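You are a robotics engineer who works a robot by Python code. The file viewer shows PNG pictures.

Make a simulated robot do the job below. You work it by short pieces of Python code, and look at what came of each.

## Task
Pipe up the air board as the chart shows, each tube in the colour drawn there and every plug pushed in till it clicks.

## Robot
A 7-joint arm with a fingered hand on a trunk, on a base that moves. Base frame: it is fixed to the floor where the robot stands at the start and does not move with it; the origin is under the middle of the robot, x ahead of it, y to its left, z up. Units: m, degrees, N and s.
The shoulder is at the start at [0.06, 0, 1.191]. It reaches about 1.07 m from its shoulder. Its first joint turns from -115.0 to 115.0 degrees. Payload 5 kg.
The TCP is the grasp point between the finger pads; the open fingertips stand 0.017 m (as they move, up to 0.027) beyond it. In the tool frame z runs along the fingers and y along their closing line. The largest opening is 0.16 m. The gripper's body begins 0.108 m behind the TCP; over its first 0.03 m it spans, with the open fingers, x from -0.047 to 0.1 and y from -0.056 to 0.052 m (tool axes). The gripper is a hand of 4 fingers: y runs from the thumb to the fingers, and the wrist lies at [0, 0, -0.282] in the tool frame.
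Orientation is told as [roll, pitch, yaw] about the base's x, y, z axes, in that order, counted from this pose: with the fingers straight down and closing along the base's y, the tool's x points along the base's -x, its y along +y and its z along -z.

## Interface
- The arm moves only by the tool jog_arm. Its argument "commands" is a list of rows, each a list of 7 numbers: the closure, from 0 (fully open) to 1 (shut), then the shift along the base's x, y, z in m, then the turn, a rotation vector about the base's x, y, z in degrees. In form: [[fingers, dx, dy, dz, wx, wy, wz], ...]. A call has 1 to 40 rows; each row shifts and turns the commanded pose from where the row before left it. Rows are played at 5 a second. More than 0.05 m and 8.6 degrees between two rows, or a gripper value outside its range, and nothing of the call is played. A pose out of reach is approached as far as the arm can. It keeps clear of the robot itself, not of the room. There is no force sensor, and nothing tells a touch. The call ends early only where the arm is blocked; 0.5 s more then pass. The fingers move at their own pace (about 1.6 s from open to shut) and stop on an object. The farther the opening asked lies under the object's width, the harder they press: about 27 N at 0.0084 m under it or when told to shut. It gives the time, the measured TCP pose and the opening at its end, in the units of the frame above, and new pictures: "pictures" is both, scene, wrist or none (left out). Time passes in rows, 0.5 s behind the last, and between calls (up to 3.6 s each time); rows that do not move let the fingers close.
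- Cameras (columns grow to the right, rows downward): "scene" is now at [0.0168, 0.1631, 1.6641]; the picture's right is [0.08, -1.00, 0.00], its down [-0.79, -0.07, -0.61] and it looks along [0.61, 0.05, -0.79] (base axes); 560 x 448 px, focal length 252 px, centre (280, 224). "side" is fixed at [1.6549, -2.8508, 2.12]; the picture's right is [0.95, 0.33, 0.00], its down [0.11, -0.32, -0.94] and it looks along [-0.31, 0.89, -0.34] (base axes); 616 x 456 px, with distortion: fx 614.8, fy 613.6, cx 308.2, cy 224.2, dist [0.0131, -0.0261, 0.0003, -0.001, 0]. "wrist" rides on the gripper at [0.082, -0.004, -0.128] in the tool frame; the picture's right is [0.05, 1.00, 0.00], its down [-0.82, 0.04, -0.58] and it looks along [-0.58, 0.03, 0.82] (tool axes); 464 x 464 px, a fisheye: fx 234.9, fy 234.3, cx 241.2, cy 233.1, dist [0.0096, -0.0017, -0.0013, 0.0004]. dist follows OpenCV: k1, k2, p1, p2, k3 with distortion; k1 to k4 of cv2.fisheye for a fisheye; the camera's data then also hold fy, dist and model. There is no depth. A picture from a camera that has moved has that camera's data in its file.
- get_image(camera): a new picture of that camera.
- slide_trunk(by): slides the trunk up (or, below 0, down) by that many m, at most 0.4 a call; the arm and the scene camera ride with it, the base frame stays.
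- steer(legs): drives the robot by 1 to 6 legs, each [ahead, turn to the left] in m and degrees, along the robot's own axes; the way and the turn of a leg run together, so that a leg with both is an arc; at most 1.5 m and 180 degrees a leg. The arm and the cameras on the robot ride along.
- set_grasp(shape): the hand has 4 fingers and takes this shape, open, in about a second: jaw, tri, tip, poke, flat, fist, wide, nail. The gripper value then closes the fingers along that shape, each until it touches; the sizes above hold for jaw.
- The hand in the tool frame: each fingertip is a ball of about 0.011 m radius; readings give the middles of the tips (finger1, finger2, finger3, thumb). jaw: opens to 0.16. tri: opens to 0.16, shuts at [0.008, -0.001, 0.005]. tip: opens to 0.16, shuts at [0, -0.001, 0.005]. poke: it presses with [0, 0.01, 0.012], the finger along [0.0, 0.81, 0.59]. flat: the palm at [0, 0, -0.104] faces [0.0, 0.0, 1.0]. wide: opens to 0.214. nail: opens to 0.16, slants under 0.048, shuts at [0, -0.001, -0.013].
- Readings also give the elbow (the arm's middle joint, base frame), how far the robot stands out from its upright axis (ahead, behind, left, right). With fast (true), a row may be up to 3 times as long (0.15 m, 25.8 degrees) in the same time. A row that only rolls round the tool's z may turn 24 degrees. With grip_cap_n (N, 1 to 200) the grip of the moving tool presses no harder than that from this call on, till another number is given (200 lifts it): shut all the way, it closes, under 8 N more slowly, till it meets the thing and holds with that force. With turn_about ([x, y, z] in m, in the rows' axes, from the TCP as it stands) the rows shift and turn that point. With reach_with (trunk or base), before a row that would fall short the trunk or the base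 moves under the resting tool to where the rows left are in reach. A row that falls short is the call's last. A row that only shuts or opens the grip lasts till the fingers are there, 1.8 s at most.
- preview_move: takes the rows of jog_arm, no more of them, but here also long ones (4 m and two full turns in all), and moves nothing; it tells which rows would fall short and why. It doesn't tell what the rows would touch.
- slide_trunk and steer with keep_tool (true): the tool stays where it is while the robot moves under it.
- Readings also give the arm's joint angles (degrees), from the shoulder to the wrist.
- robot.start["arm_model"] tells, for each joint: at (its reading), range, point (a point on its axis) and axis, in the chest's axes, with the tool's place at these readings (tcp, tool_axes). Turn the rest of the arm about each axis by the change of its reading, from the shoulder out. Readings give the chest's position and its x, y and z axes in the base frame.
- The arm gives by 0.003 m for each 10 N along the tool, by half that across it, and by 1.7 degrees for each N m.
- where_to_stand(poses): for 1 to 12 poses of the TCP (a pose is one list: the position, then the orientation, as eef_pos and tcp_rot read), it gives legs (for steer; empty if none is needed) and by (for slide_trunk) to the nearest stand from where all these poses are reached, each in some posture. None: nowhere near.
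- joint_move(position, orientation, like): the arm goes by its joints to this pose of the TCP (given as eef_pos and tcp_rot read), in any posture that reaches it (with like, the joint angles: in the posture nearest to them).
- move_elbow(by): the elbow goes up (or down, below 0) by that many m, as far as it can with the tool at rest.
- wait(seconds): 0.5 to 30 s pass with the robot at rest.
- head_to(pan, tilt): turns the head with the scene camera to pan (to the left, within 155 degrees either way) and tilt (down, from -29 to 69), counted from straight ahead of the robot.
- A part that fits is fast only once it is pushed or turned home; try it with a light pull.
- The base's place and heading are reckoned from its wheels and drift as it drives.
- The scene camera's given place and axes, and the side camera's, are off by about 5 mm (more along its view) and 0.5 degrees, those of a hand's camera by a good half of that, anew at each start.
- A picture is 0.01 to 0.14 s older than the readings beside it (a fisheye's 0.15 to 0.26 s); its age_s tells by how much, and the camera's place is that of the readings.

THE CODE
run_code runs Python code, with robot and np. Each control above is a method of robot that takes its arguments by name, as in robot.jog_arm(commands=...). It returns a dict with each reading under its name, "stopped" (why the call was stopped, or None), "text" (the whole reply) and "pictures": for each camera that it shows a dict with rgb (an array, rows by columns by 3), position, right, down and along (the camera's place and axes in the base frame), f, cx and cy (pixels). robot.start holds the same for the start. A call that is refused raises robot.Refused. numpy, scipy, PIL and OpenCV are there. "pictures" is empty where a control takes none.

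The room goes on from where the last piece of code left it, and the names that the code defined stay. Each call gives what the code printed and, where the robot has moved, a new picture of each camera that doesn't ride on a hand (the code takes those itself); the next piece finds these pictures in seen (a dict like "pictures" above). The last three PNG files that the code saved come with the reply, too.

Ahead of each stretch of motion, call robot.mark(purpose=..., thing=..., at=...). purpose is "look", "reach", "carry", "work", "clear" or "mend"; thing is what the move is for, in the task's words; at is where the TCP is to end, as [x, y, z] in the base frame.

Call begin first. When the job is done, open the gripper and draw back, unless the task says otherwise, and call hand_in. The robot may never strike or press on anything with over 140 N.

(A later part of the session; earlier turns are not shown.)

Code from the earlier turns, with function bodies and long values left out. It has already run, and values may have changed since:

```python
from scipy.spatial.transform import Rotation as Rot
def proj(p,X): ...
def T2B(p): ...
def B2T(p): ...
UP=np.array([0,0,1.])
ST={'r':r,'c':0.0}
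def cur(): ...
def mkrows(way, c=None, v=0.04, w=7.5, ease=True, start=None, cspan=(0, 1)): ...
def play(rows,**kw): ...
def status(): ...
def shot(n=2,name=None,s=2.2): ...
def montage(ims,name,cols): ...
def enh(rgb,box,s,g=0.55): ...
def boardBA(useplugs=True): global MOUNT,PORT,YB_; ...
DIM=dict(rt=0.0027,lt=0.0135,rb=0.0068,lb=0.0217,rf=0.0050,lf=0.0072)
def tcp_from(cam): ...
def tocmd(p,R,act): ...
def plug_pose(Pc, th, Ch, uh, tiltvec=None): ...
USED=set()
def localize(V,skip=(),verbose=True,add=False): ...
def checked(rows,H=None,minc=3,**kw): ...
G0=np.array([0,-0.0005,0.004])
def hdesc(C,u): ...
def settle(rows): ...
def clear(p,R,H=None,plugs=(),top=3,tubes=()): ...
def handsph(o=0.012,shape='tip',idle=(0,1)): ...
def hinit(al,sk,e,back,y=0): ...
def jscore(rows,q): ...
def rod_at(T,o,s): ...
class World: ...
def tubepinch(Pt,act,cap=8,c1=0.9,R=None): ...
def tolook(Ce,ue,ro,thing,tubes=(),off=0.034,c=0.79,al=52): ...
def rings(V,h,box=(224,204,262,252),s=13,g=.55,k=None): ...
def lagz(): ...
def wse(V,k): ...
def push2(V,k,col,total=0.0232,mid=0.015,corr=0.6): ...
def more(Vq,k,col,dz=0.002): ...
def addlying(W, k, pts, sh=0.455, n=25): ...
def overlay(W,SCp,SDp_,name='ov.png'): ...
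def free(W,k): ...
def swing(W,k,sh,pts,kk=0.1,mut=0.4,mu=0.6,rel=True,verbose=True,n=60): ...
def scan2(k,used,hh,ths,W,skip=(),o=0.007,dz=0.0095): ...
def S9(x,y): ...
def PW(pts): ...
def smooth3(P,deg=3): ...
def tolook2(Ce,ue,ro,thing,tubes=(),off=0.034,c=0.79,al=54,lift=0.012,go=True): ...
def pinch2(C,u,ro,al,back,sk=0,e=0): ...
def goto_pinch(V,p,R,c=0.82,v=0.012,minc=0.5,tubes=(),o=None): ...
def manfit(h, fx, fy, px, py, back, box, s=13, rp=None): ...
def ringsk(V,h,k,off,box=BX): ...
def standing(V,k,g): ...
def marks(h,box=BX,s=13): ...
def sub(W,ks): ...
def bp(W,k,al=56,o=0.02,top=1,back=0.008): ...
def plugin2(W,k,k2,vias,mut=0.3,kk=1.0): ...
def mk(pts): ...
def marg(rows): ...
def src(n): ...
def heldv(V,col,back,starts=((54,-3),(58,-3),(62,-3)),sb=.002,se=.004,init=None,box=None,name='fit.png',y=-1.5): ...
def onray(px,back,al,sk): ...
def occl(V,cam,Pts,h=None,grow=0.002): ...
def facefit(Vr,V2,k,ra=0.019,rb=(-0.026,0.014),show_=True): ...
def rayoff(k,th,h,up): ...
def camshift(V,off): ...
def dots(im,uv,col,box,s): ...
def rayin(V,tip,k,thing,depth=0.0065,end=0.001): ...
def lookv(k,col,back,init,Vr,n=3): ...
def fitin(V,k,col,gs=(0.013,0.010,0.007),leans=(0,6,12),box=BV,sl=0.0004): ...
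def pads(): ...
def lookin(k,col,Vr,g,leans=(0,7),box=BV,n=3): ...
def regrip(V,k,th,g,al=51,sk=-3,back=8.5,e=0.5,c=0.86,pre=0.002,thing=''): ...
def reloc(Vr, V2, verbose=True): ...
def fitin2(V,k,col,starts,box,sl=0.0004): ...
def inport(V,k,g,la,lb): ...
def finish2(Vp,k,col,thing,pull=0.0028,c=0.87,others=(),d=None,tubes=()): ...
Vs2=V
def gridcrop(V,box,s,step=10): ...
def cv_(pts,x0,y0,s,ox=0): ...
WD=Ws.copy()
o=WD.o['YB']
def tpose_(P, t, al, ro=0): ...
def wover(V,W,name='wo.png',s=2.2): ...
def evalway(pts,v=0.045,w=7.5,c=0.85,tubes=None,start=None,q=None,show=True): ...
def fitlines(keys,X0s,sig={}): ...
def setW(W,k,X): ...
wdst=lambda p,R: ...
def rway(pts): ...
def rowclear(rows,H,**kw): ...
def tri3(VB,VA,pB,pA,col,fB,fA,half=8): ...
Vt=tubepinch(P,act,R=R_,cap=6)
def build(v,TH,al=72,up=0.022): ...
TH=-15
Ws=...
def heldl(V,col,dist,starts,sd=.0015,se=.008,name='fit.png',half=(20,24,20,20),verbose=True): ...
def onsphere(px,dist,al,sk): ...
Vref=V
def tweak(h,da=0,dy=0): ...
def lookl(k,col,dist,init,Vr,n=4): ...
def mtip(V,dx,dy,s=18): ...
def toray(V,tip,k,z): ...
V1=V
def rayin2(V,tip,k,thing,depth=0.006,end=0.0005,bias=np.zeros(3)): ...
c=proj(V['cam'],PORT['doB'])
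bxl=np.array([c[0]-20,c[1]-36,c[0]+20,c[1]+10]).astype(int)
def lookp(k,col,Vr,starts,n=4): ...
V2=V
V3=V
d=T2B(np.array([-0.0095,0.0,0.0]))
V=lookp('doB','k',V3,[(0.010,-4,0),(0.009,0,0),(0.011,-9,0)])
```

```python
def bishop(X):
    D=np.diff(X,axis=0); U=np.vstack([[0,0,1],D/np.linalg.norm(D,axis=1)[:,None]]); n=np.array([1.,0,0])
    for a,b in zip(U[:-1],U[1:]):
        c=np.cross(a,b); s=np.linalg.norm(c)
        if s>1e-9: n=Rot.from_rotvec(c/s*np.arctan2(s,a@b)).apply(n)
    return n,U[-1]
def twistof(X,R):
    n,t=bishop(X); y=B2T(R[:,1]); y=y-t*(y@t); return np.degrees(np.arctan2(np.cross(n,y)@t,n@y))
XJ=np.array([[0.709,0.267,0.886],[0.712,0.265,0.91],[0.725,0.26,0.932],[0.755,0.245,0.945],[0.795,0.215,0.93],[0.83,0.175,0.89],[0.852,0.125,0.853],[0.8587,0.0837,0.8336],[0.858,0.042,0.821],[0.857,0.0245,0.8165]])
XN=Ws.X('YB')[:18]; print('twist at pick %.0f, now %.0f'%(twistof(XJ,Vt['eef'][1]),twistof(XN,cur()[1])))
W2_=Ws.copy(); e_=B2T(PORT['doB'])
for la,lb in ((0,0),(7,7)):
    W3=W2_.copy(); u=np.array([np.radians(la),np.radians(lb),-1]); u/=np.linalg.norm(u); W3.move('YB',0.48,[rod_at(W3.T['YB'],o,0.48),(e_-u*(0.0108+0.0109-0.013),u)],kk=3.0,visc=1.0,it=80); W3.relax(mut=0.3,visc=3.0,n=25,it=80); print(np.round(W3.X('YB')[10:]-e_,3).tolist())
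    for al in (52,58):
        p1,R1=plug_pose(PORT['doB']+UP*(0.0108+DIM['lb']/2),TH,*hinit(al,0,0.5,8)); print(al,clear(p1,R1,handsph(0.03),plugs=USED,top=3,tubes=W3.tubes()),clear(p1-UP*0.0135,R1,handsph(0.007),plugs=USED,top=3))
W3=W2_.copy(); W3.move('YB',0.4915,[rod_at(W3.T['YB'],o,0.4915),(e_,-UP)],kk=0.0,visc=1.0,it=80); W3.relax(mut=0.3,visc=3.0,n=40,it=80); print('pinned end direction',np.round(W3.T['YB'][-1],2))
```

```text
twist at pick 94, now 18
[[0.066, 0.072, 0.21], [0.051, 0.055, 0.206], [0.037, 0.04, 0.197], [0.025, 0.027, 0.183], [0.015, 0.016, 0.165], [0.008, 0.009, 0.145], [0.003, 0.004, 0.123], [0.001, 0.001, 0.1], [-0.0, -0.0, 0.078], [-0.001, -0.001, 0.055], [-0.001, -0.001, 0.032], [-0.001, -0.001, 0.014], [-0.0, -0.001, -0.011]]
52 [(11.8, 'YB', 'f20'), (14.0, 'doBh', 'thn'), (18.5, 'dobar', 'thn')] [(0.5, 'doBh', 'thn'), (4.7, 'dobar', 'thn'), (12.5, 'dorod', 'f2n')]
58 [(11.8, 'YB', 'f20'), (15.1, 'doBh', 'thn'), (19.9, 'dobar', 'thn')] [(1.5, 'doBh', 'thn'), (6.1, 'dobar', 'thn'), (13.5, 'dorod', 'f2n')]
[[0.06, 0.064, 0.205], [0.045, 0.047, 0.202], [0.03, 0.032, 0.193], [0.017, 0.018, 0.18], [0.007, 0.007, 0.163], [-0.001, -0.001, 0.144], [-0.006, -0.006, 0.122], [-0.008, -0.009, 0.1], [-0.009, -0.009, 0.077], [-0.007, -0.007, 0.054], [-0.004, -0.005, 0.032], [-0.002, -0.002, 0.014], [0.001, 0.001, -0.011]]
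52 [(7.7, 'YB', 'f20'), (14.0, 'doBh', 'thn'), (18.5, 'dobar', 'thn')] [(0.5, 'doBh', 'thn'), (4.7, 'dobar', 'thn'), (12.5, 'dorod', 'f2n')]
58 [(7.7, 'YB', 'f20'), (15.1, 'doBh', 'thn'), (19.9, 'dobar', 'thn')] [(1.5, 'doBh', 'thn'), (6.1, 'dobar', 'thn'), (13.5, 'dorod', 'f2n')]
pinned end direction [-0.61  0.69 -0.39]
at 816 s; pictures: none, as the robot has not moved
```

```python
V4=V; c_=B2T(cur()[0]); pts=[c_,np.array([0.5455,0.1175,0.9600]),np.array([0.553,0.1157,0.9617]),np.array([0.5585,0.1145,0.9626])]
play([[1]+list(map(float,T2B(b-a)))+[0,0,0] for a,b in zip(pts[:-1],pts[1:])]); status(); V=lookp('doB','k',V2,[(0.0108,-4,2),(0.0108,0,2),(0.0108,-9,2)])
```

```text
t 816.6 tcp [0.4703 0.3224 0.9624] T [0.5589 0.113  0.9624] rot [-5.7, 67.9, -178.1] open 0.0 | meas-cmd mm [ 2.6 -0.8  0.6] deg [ 0.09  0.01 -0.  ] q [-23.0, 81.0, 21.3, 132.9, 97.0, -134.0, 150.2]
reloc n 36 inliers 35 median 0.12 dv [ 0.79 -0.52 -1.06  0.43 -0.12  0.06]
face shift (a,b) mm [-0.05  0.  ] gain 0.92 rms 2.11 n 5774
gap 5.9 lean(a,b) [-5.5  4.1] alpha 74.0 skew -0.5 e 22.1 back 94.2 y -2.6 tip [-107.8   -4.    57.9] cost 690
gap 6.8 lean(a,b) [-2.4  5.8] alpha 71.5 skew -3.0 e 17.2 back 94.2 y 2.4 tip [-106.9   -4.3   58. ] cost 527
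gap 6.9 lean(a,b) [-2.4  5.8] alpha 71.4 skew -2.9 e 17.0 back 94.0 y 2.3 tip [-106.7   -4.3   57.9] cost 528
dist 95.8 (np.float64(26.2), [[0.0001, 0.0114, 0.0079], [-0.0004, -0.0146, 0.0048]]) vis-cmd [ 1.4 -1.4 -0.4] enc-cmd [ 2.1 -1.7  0.6]
at 817 s; pictures: scene, side, w.png, fit.png
```

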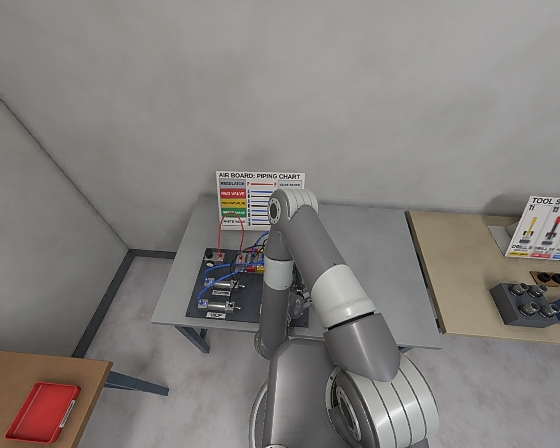

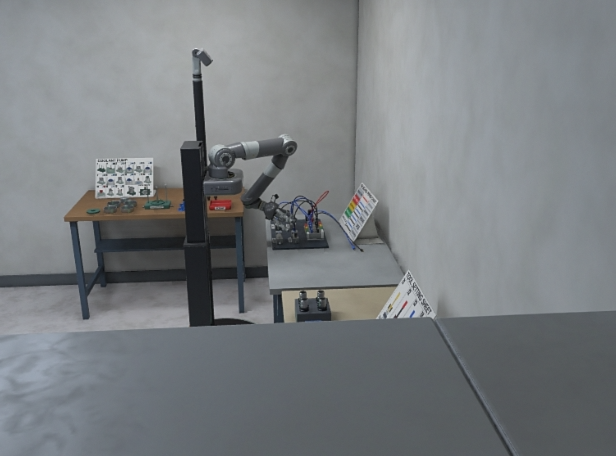

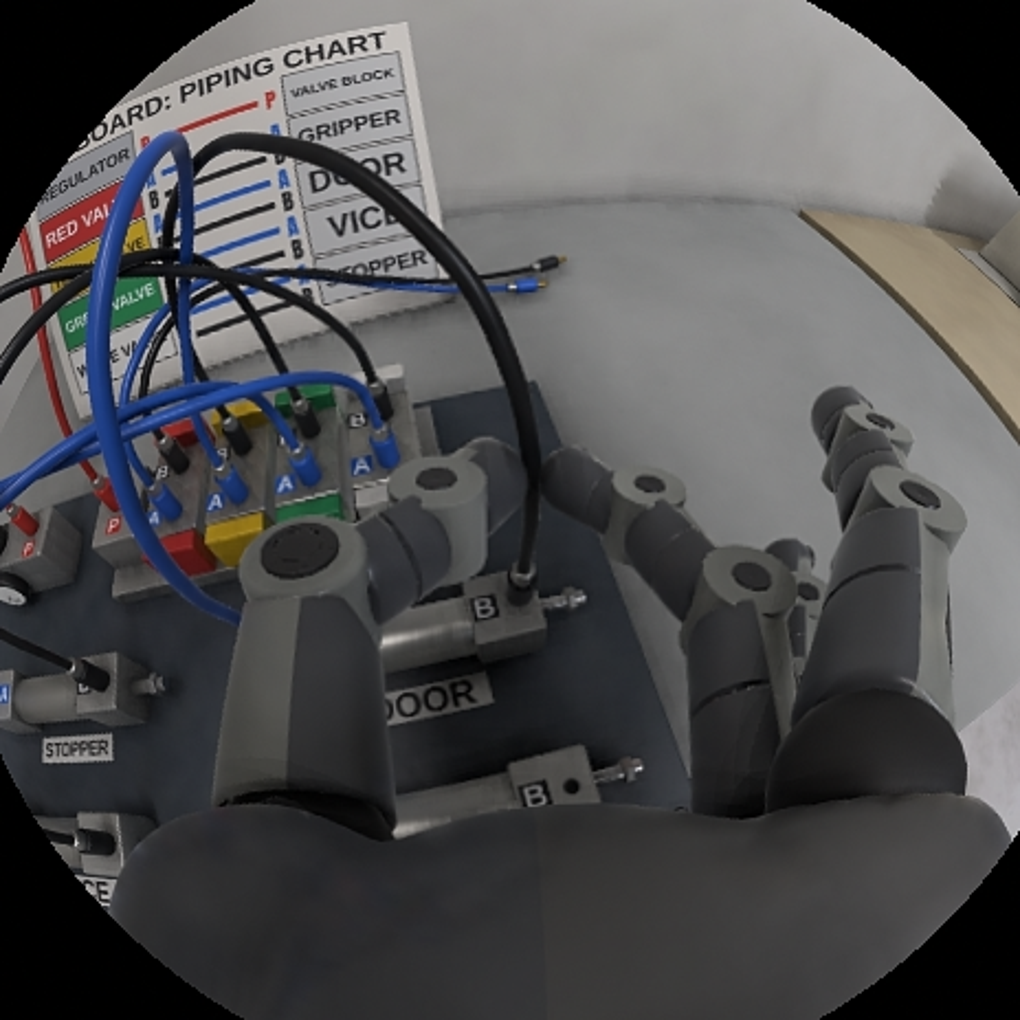

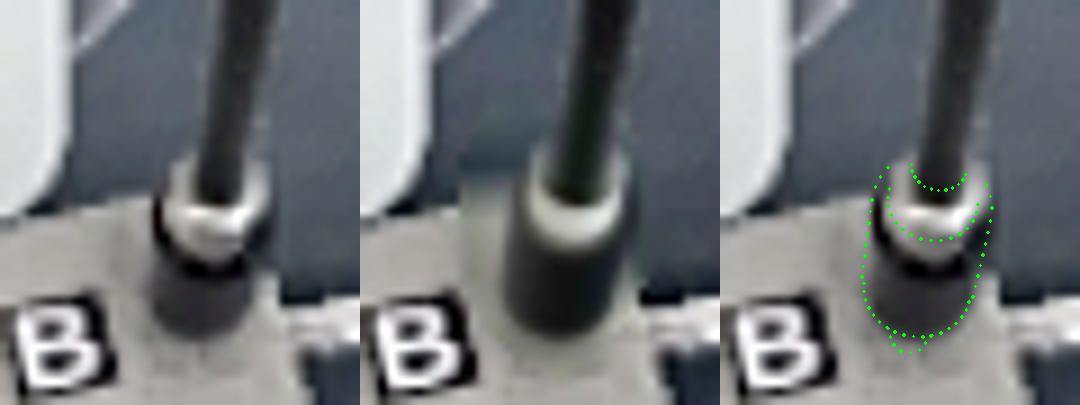

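```python
c=proj(V['cam'],PORT['doB']); bxl=np.array([c[0]-20,c[1]-34,c[0]+20,c[1]+11]).astype(int)
f=fitin2(V,'doB','k',[(0.0105,3,4),(0.009,2,4),(0.012,6,4)],bxl,sl=0.0003); print('dist %.1f'%(np.linalg.norm(f['C']-G0)*1e3))
for g in (0.012,0.0105,0.009,0.0075): print(g,'dist %.1f'%(np.linalg.norm(inport(V,'doB',g,3,4)[0]-G0)*1e3))
for W_,hs in ((V2,V2['h']),(V3,V3['h']),(V4,V4['h'])): print('%.1f'%(np.linalg.norm(hs[0]-G0)*1e3))
```

```text
gap 9.5 lean(a,b) [3.2 4. ] alpha 65.5 skew -2.7 e 5.3 back 92.6 y 1.8 tip [-104.1   -4.3   57.3] cost 343
gap 9.3 lean(a,b) [3.2 4.1] alpha 65.6 skew -2.8 e 5.5 back 92.8 y 1.9 tip [-104.3   -4.3   57.5] cost 343
gap 9.3 lean(a,b) [3.1 4.1] alpha 65.7 skew -2.8 e 5.7 back 92.8 y 1.9 tip [-104.4   -4.3   57.5] cost 342
dist 93.0
0.012 dist 90.3
0.0105 dist 91.8
0.009 dist 93.3
0.0075 dist 94.8
90.7
89.5
89.8
at 817 s; pictures: fit.png
```

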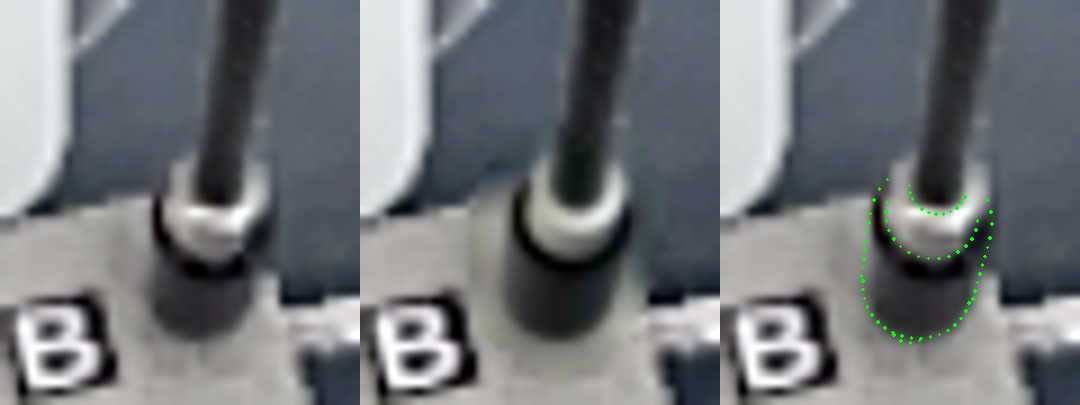

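```python
V5=V; act=tcp_from(V['cam']); hb=hinit(55,0,7,8,0); p,R=plug_pose(PORT['doB']+UP*(0.0102+DIM['lb']/2)+T2B(np.array([0,-0.002,0])),TH,*hb)
act=(act[0]*0.5+cur()[0]*0.5,cur()[1]); pc,Rc=tocmd(p,R,act); print(np.round(B2T(p),4))
rows=[[0.72,0,0,0,0,0,0]]; c0=ST['c']; ST['c']=0.72; rows+=settle(mkrows([(pc,Rc)],c=0.8,v=0.022,w=4,cspan=(.6,1))); ST['c']=c0; print(jscore(rows,ST['r']['joint angles']))
if checked(rows,plugs=USED,minc=3,tubes=[t for t in WD.tubes() if t[0]!='YB']):
    robot.mark(purpose='reach',thing='black plug in door B',at=[float(x) for x in p]); play(rows,grip_cap_n=200); status(); robot.get_image(camera='wrist'); V=shot(4,'w.png'); gridcrop(V,(205,170,285,260),10).save('z.png')
```

```text
[0.5629 0.1177 0.8787]
q6 119 err 0.000 q1max -11 q5max 98 elz 1.35-1.39
rows 7 clear ((14.1, 'doBh', 'thn'), 5) every row is in reach
t 819.1 tcp [0.4722 0.329  0.8796] T [0.5632 0.1183 0.8796] rot [0.3, 55.0, -171.6] open 0.0318 | meas-cmd mm [ 2.3 -0.1  1. ] deg [-0.08 -0.02  0.15] q [-10.1, 87.2, 25.4, 127.3, 75.6, -118.9, 126.1]
at 819 s; pictures: scene, side, w.png, z.png
```

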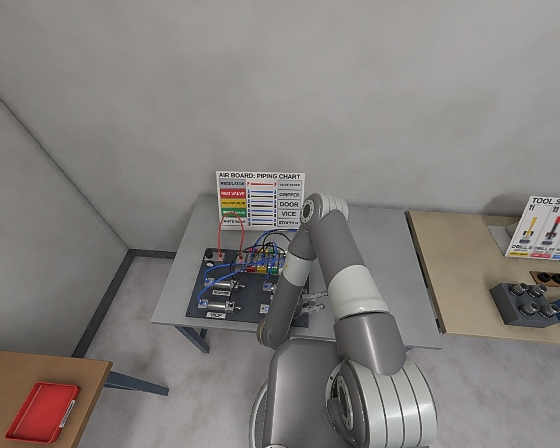

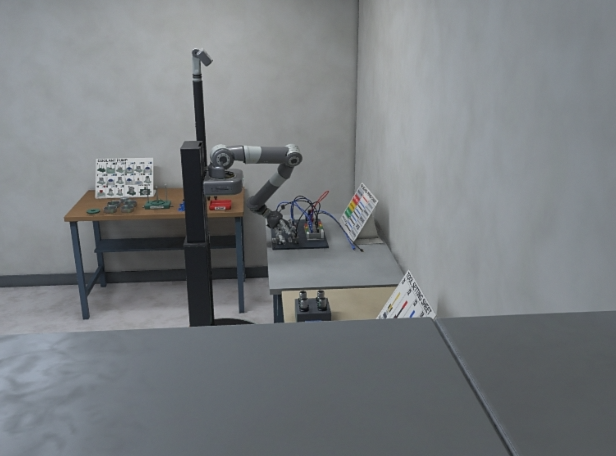

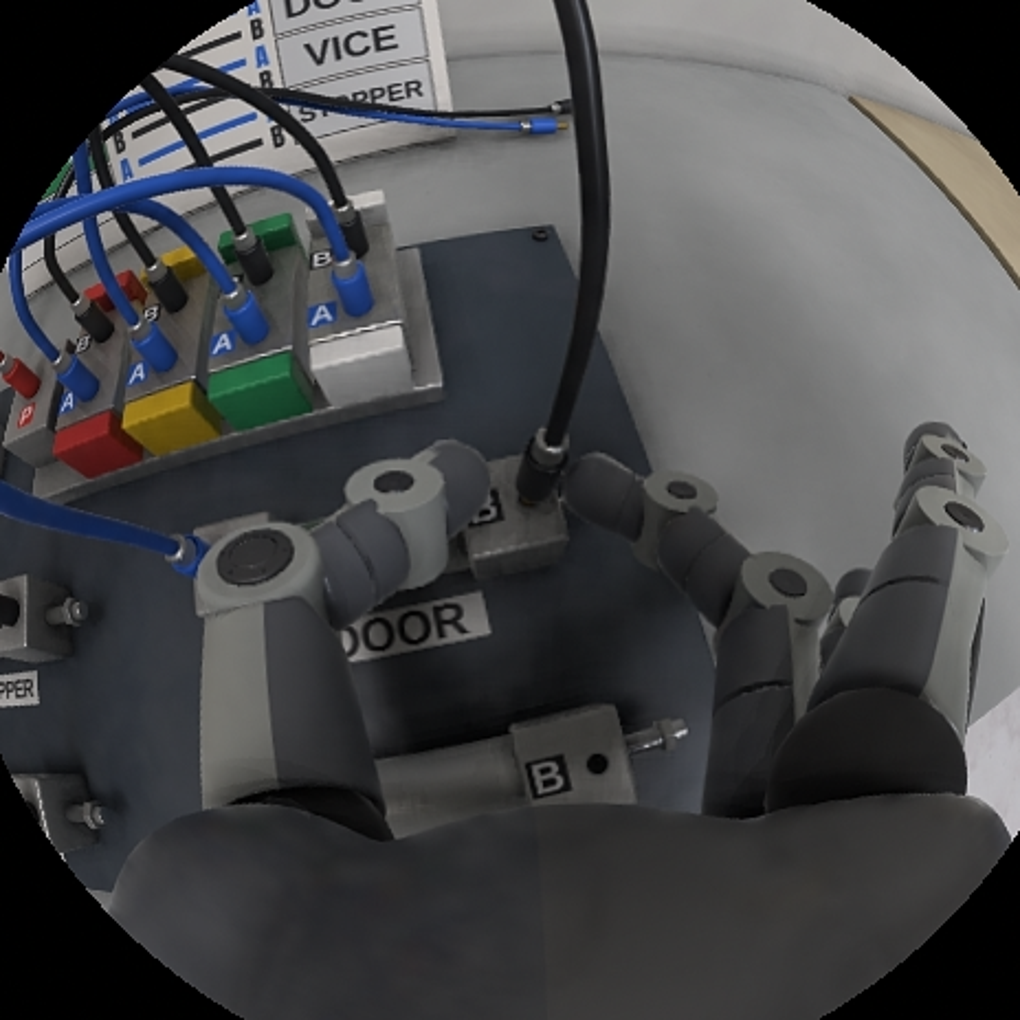

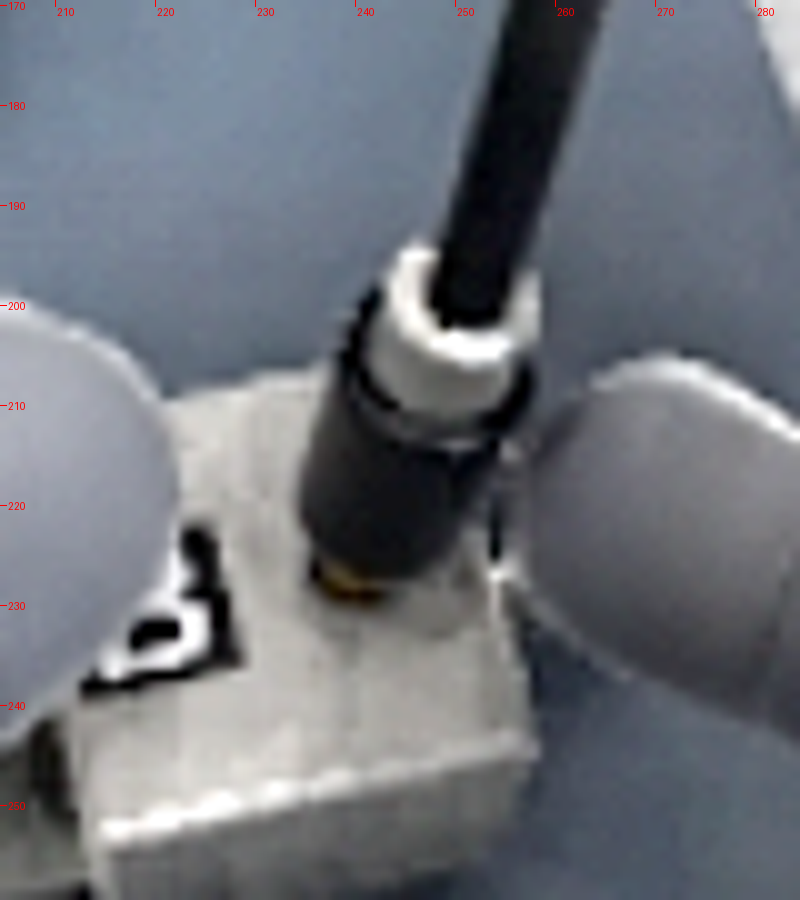

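```python
localize(V); V['h']=inport(V,'doB',0.0105,-3,8); camshift(V,facefit(Vref,V,'doB')); bx=np.array([218,182,274,242])
f=fitin2(V,'doB','k',[(0.0105,-3,8),(0.0105,0,10),(0.0095,-6,7)],bx,sl=0.0003); print('vis-enc',np.round(B2T(tcp_from(V['cam'])[0]-cur()[0])*1e3,1))
```

```text
loc {} dv [0. 0. 0. 0. 0. 0.]
face shift (a,b) mm [2.54 0.17] gain 0.80 rms 2.89 n 4466
gap 10.4 lean(a,b) [-3.1  8.3] alpha 60.2 skew -7.4 e 9.5 back 6.8 y 2.2 tip [-22.3  -2.3  27.8] cost 676
gap 10.4 lean(a,b) [-3.1  8.4] alpha 60.3 skew -7.4 e 9.6 back 6.8 y 2.2 tip [-22.3  -2.3  27.8] cost 676
gap 10.6 lean(a,b) [-3.1  8.3] alpha 60.2 skew -7.4 e 9.5 back 6.7 y 2.1 tip [-22.2  -2.3  27.7] cost 676
vis-enc [-0.7 -0.4 -1.1]
at 819 s; pictures: face.png, fit.png
```

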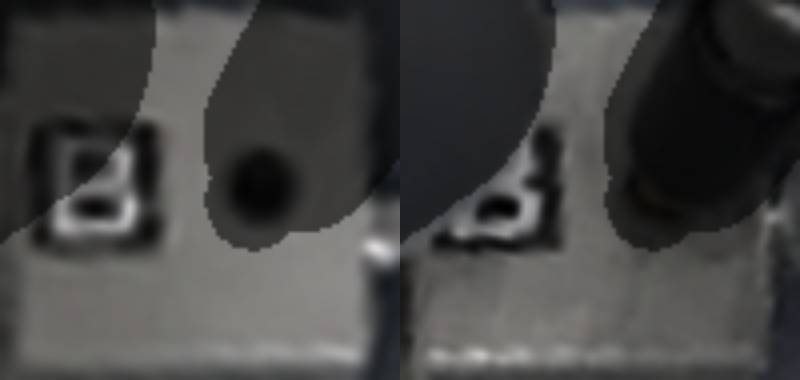

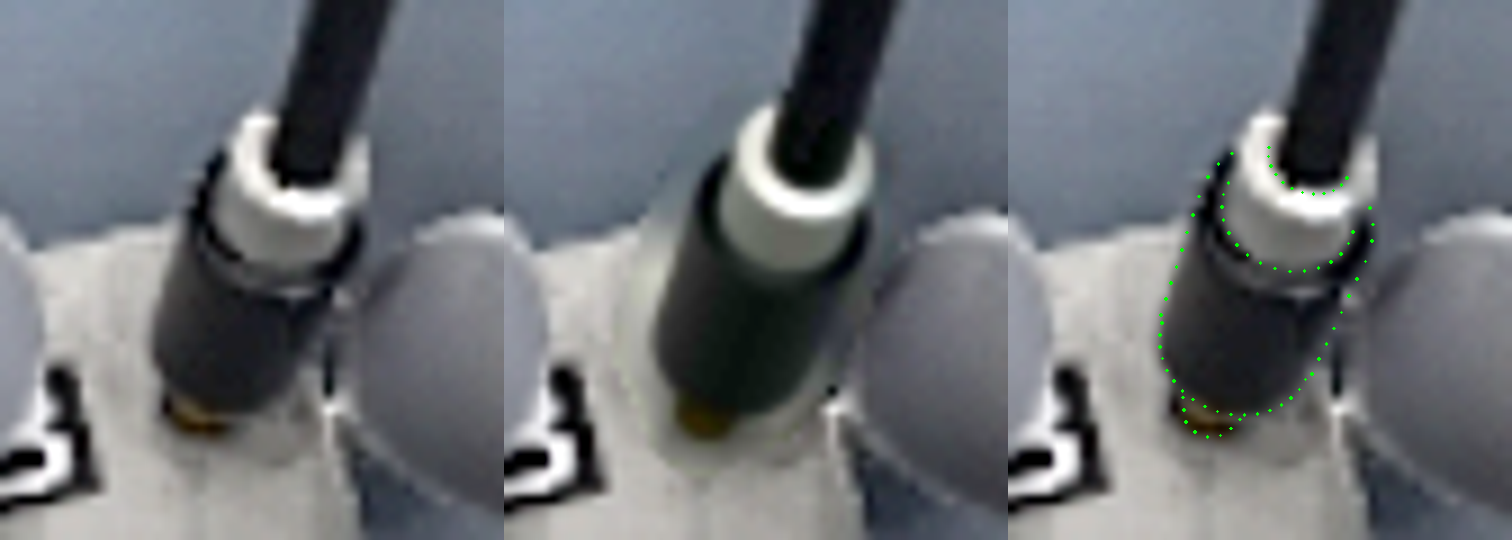

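```python
Vs=V; print(np.round(V['tips'][[1,3]]*1e3,1).tolist())
pW,RW=tcp_from(V['cam']); Cw=pW+RW@V['h'][0]; uw=RW@V['h'][1]
def grip_pose(Cw,uw,th,hb):
    p,R=plug_pose(Cw,th,*hb); ax=np.cross(-UP,uw); Q=Rot.from_rotvec(ax/np.linalg.norm(ax)*np.arcsin(np.linalg.norm(ax))).as_matrix(); R=Q@R; return Cw-R@hb[0],R
hb=hinit(56,-3,1.0,8.2,-1.2); p,R=grip_pose(Cw,uw,TH,hb); print(np.round(B2T(p-pW)*1e3,1),np.round(np.degrees(Rot.from_matrix(R@RW.T).as_rotvec()),1),clear(p,R,handsph(0.024),plugs=USED,top=2))
pc,Rc=tocmd(p,R,(pW,RW)); rows=settle(mkrows([(pc,Rc)],c=0.84,v=0.005,w=3.5))
if checked(rows,plugs=USED,minc=2):
    play(rows); status(); robot.get_image(camera='wrist'); V=shot(4,'w.png'); reloc(Vs,V); p2,R2=tcp_from(V['cam']); print('predicted',hdesc((Cw-p2)@R2,uw@R2)); bx=np.array([216,188,272,248])
    f=fitin2(V,'doB','k',[(0.0104,-3.1,8.3)],bx,sl=0.0003); print(np.round(V['tips'][[1,3]]*1e3,1).tolist())
```

```text
[[-0.1, 25.5, 6.1], [-0.7, -28.5, 4.1]]
[ 7.6 -6.   0.6] [3.9 4.6 1.9] [(15.7, 'doBh', 'thn'), (20.0, 'dobar', 'thn')]
rows 3 clear ((14.8, 'doBh', 'thn'), 0) every row is in reach
t 820.2 tcp [0.4805 0.326  0.8807] T [0.5697 0.1123 0.8807] rot [-7.1, 50.9, -175.8] open 0.0233 | meas-cmd mm [ 1.3 -0.5  1.5] deg [-0.   -0.06  0.  ] q [-4.5, 84.7, 24.3, 130.4, 63.9, -112.0, 123.0]
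reloc n 84 inliers 49 median 0.42 dv [-0.91 -1.16  0.34  0.08  0.04  0.08]
predicted alpha 56.0 skew -2.9 e 1.0 back 8.1 y -1.6 tip [-26.2  -3.8  22.9]
gap 9.3 lean(a,b) [-5.3  7.8] alpha 58.1 skew -2.0 e 2.2 back 9.3 y -2.0 tip [-27.3  -3.6  23.6] cost 814
[[-0.3, 21.6, 6.5], [0.7, -24.8, 3.8]]
at 820 s; pictures: scene, side, w.png, fit.png
```

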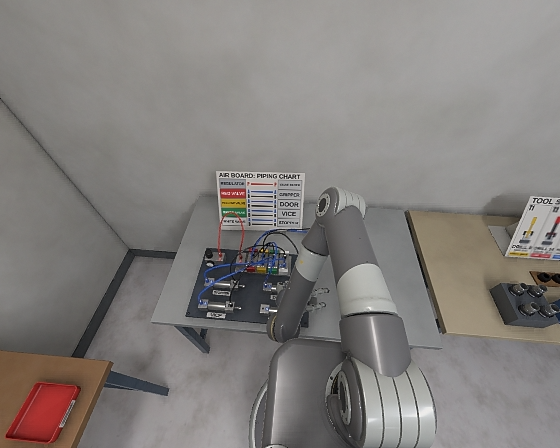

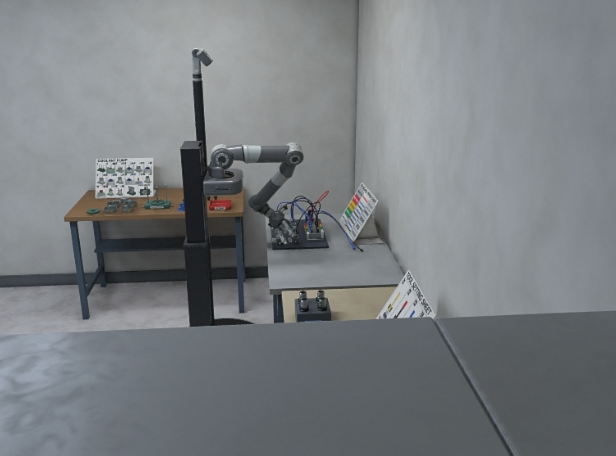

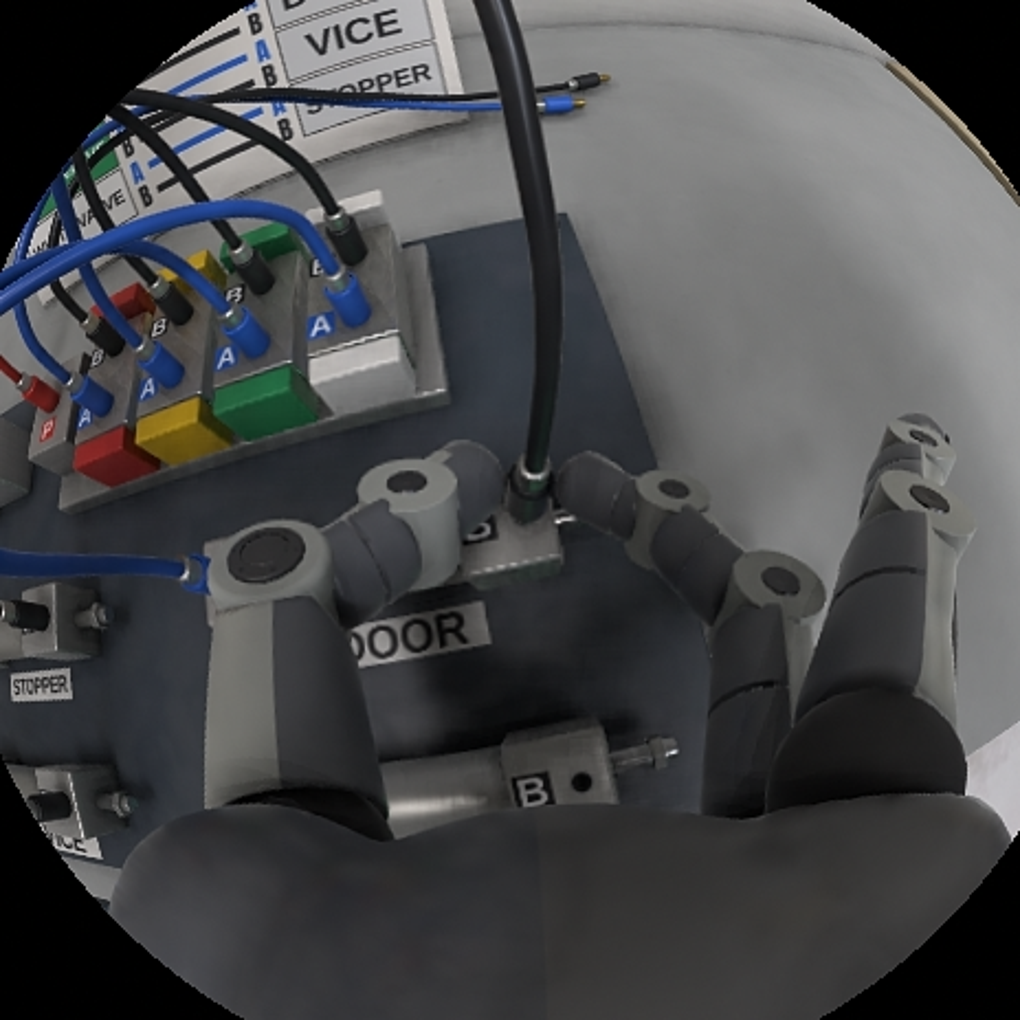

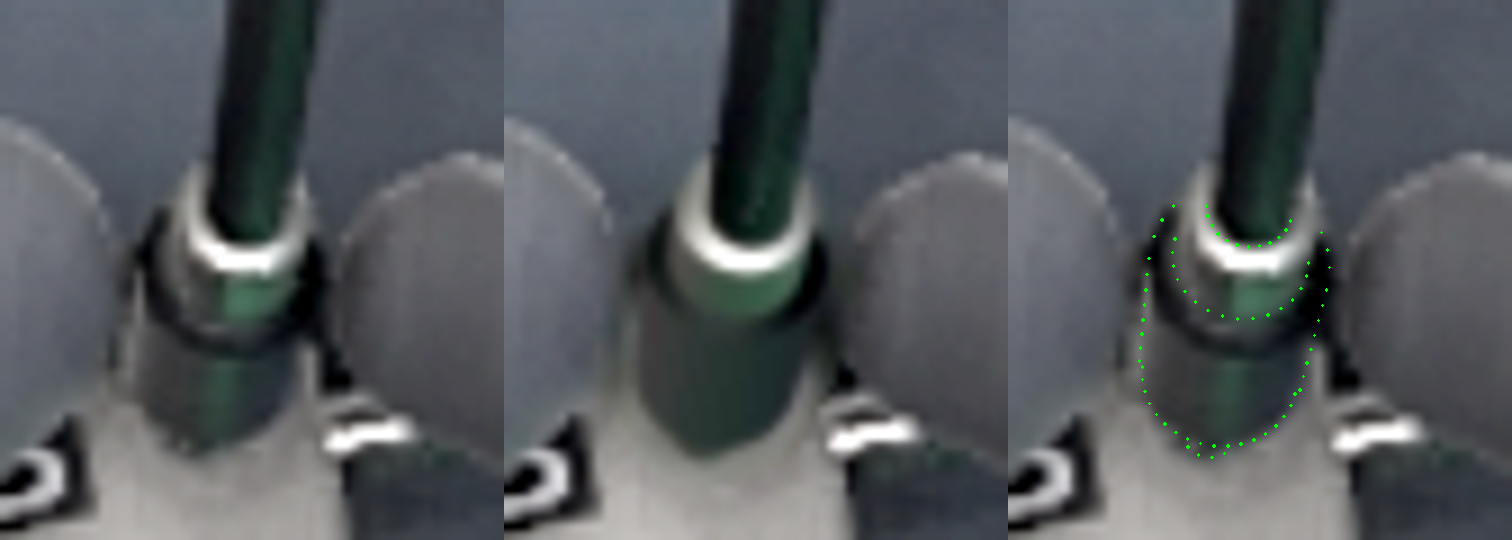

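```python
r=robot.get_image(camera='wrist'); print({k:r[k] for k in r if k not in('pictures','text')}); print(r['text'][:600])
box=np.array([200,190,290,250]); montage([enh(Vs['rgb'],box,6,.6),enh(V['rgb'],box,6,.6),enh(r['pictures']['wrist']['rgb'],box,6,.6),enh(Vs2['rgb'],box,6,.6)],'z.png',2); print(Vs2['tips'][[1,3]])
```

```text
{'stopped': None, 'taken': ''}
taken
[[ 0.0008  0.0204  0.0059]
 [ 0.0003 -0.0236  0.0035]]
at 820 s; pictures: z.png
```

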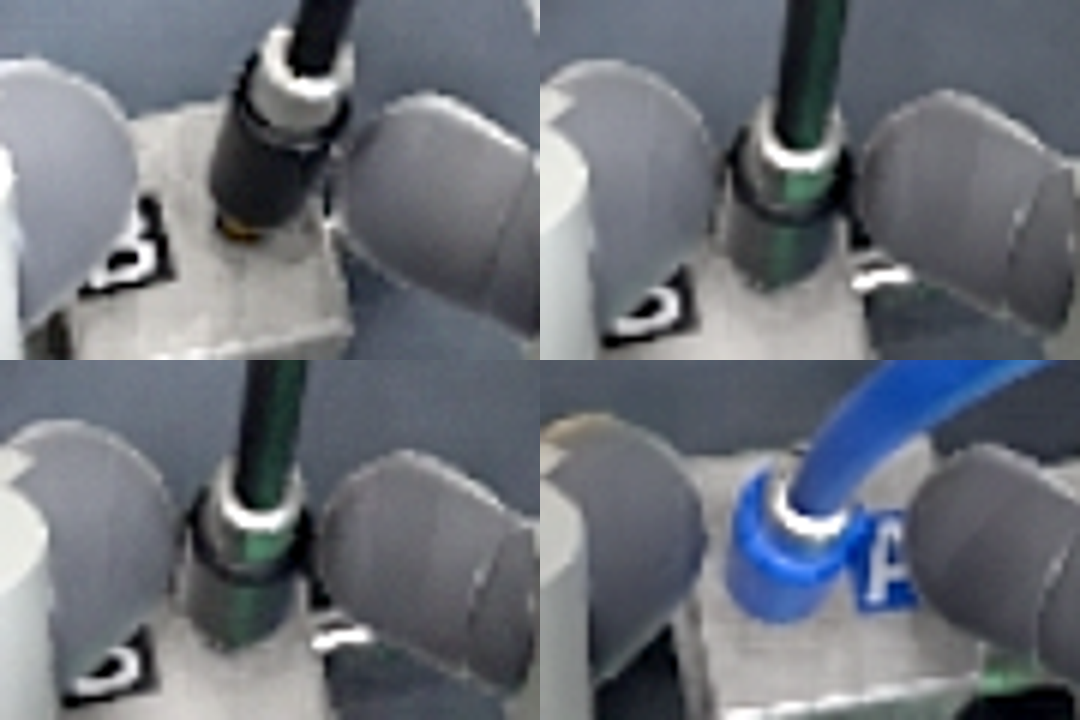

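```python
Vs2=V; play([[0.84]+list(map(float,T2B(np.array([0.0003,0,-0.0005]))))+[0,0,0],[1,0,0,0,0,0,0]],grip_cap_n=200); status(); print(pads())
robot.get_image(camera='wrist'); V=shot(4,'w.png'); reloc(Vs2,V); print('vis move',np.round(B2T(tcp_from(V['cam'])[0]-tcp_from(Vs2['cam'])[0])*1e3,1))
f=fitin2(V,'doB','k',[(0.010,-4,8),(0.010,-2,5),(0.010,-6,5)],bx,sl=0.0003)
```

```text
t 821.9 tcp [0.4838 0.3272 0.8791] T [0.5732 0.1122 0.8791] rot [-7.2, 51.0, -175.9] open 0.0101 | meas-cmd mm [4.3 0.6 0.4] deg [ 0.07 -0.15 -0.02] q [-4.5, 84.7, 24.2, 130.3, 63.7, -111.7, 122.9]
(np.float64(30.2), [[0.0003, 0.0149, 0.006], [0.0005, -0.0151, 0.0028]])
reloc n 79 inliers 77 median 0.14 dv [-0.93 -1.16  0.29  0.05 -0.04  0.08]
vis move [ 1.4  0.6 -0.3]
gap 9.0 lean(a,b) [-5.1 12.4] alpha 59.0 skew -6.5 e 1.4 back 9.3 y 0.8 tip [-28.   -3.5  22.5] cost 444
gap 8.2 lean(a,b) [-6.1  5.3] alpha 58.3 skew 0.7 e 1.0 back 9.9 y -3.1 tip [-28.7  -3.2  22.9] cost 1017
gap 8.5 lean(a,b) [-6.1  5.2] alpha 58.3 skew 0.8 e 0.9 back 9.7 y -3.2 tip [-28.5  -3.2  22.7] cost 1016
at 822 s; pictures: scene, side, w.png, fit.png
```

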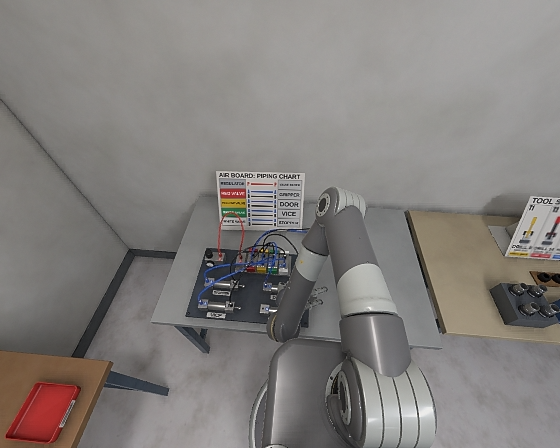

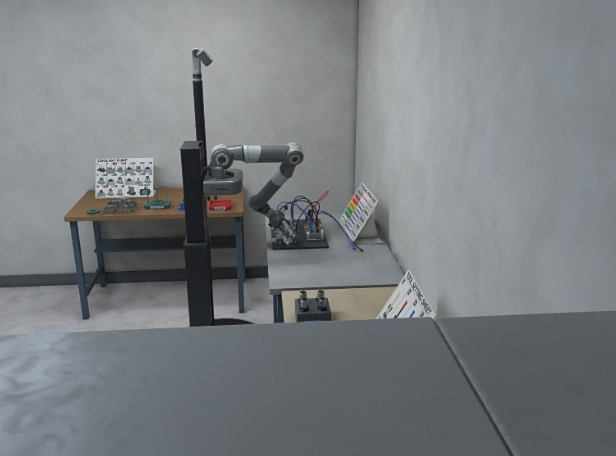

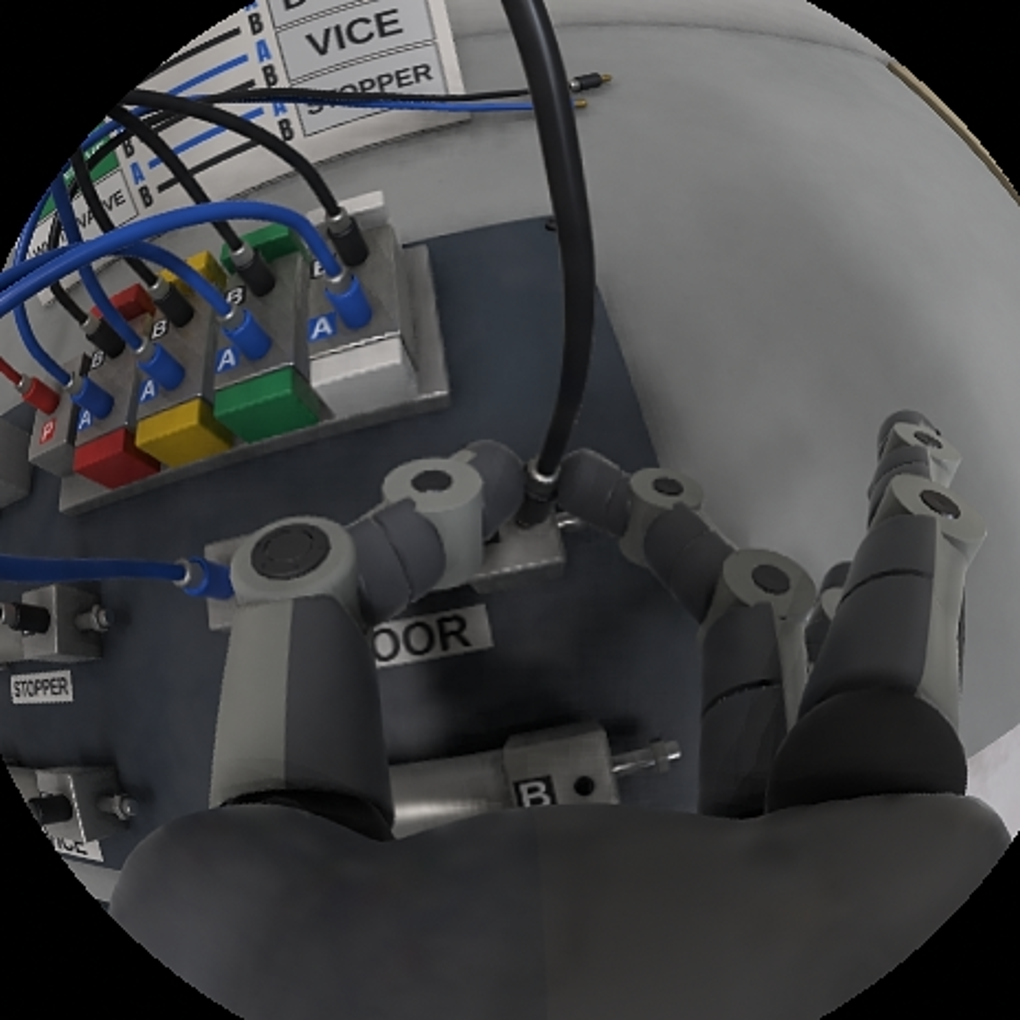

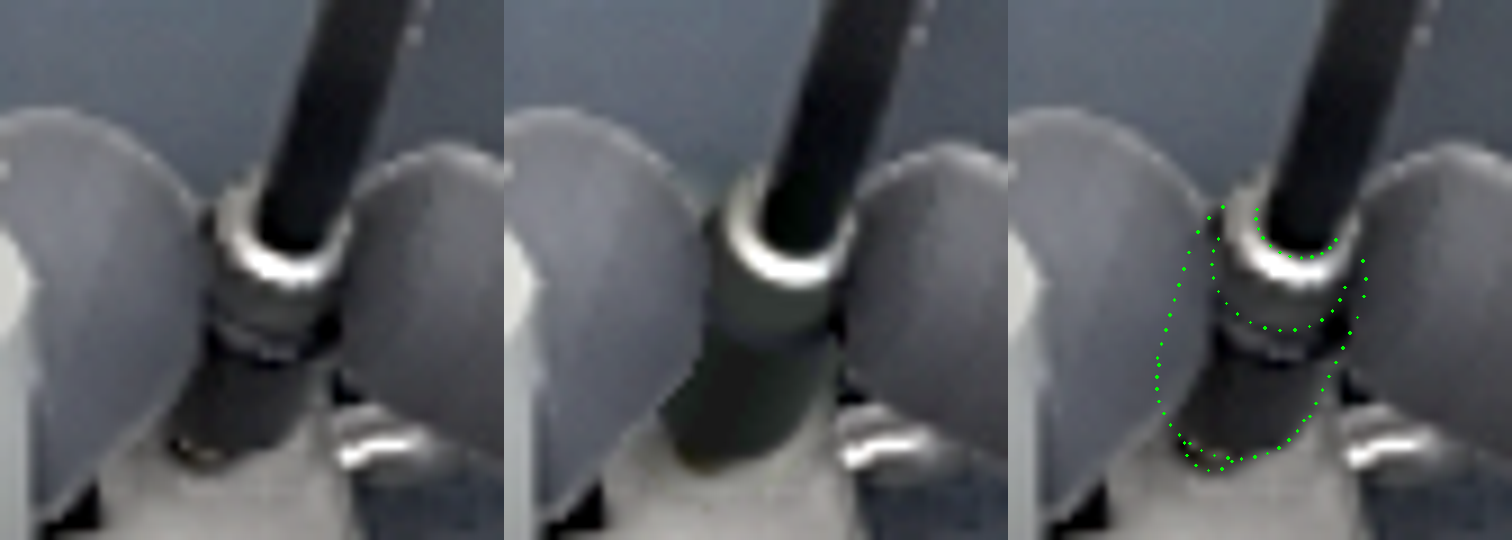

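```python
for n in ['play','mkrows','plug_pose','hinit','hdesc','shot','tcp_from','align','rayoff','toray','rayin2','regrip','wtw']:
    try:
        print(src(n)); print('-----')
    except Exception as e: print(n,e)
print(DIM, ST.keys(), ST['l0'])
status()
```

```text
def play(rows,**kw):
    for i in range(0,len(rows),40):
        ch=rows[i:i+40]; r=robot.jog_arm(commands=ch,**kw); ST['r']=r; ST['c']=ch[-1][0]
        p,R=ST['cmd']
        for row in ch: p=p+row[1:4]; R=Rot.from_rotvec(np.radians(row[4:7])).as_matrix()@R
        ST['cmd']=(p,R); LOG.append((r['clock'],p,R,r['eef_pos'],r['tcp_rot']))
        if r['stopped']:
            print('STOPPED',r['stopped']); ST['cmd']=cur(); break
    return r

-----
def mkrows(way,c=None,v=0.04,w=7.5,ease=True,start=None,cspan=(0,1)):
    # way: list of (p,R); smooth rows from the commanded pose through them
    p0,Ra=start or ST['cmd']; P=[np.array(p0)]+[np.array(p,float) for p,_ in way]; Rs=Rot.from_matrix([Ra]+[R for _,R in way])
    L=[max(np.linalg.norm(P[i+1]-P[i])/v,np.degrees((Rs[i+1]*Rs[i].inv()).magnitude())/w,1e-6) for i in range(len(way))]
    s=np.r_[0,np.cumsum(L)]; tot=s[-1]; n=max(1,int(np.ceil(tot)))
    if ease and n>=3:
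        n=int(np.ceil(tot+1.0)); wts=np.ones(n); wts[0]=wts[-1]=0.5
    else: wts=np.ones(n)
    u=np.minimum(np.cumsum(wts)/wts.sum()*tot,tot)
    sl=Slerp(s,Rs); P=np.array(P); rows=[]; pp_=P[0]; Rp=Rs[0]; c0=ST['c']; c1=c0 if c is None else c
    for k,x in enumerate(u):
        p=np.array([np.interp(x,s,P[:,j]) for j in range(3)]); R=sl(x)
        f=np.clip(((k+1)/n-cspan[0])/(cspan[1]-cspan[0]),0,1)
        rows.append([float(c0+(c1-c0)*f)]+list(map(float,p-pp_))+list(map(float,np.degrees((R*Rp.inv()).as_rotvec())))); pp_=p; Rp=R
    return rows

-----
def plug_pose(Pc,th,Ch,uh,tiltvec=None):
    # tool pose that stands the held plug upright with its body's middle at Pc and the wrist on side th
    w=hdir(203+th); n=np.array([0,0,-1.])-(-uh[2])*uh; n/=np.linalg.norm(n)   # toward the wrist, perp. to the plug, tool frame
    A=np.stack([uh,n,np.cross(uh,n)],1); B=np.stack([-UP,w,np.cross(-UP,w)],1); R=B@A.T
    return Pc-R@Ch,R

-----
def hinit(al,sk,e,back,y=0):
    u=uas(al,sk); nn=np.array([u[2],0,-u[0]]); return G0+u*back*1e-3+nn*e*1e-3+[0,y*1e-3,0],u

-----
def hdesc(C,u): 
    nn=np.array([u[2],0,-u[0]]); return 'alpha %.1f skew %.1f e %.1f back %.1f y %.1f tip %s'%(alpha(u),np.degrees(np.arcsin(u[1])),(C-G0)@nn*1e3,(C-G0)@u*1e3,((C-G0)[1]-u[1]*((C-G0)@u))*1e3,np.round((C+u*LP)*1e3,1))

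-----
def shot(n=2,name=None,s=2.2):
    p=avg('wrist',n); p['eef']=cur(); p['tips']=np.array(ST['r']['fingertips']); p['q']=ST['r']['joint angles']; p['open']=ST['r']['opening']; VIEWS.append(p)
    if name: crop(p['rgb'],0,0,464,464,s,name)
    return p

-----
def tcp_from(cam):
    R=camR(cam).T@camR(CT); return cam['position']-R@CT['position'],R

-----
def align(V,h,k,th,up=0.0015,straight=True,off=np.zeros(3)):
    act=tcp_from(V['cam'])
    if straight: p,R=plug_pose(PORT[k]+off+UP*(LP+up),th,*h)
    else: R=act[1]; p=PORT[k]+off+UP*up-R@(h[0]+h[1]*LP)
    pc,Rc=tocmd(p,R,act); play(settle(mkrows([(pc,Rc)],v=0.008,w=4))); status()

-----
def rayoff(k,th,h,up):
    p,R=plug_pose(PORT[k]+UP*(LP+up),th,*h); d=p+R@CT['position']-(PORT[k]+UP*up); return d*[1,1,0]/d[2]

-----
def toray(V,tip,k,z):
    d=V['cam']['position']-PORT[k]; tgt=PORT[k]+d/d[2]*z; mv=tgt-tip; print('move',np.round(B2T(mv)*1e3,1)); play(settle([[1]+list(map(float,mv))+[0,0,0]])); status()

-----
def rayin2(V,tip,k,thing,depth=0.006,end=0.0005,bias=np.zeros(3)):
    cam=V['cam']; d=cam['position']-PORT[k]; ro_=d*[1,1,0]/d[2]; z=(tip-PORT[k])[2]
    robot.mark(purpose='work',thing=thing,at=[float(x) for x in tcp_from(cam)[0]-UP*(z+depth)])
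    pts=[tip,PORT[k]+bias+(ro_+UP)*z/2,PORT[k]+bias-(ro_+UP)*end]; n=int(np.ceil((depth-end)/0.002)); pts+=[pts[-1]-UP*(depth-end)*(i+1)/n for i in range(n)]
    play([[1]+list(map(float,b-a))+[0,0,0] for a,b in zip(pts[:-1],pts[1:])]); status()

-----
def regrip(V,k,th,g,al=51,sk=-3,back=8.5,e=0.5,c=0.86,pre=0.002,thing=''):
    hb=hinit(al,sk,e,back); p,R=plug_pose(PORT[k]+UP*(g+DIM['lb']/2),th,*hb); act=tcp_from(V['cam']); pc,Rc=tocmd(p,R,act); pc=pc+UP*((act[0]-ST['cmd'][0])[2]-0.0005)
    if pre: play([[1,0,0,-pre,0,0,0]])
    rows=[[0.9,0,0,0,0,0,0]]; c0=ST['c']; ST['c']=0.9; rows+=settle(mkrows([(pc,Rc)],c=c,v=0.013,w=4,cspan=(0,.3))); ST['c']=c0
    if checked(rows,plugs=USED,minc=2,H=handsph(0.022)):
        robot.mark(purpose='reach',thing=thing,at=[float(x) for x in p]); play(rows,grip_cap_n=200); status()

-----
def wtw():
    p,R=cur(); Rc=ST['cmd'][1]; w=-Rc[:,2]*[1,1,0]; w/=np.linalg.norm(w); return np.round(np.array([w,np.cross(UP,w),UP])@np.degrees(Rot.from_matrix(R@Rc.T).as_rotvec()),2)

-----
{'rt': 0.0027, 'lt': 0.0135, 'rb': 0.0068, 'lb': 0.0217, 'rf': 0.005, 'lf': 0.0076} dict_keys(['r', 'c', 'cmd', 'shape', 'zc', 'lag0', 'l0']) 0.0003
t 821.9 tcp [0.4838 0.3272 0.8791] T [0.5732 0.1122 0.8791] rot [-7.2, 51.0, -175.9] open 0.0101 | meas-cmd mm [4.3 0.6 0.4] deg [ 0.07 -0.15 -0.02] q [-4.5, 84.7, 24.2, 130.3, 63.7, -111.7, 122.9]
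at 822 s; pictures: none, as the robot has not moved
```

```python
V1=shot(3,'w.png'); reloc(V,V1)
f=fitin2(V1,'doB','k',[(0.009,-5,12),(0.010,0,8)],bx)
print(B2T(tcp_from(V1['cam'])[0]), B2T(cur()[0]), B2T(ST['cmd'][0]))
```

```text
reloc n 86 inliers 86 median 0.05 dv [-0.92 -1.14  0.33  0.06 -0.04  0.09]
gap 8.7 lean(a,b) [-5.1 12.1] alpha 59.0 skew -6.2 e 1.6 back 9.6 y 0.8 tip [-28.2  -3.4  22.8] cost 508
gap 12.1 lean(a,b) [-3.6 10.5] alpha 57.0 skew -4.9 e 0.4 back 6.3 y 0.6 tip [-25.5  -2.6  20.9] cost 547
[0.5713 0.1122 0.8785] [0.5732 0.1122 0.8791] [0.569  0.1133 0.8787]
at 822 s; pictures: w.png, fit.png
```

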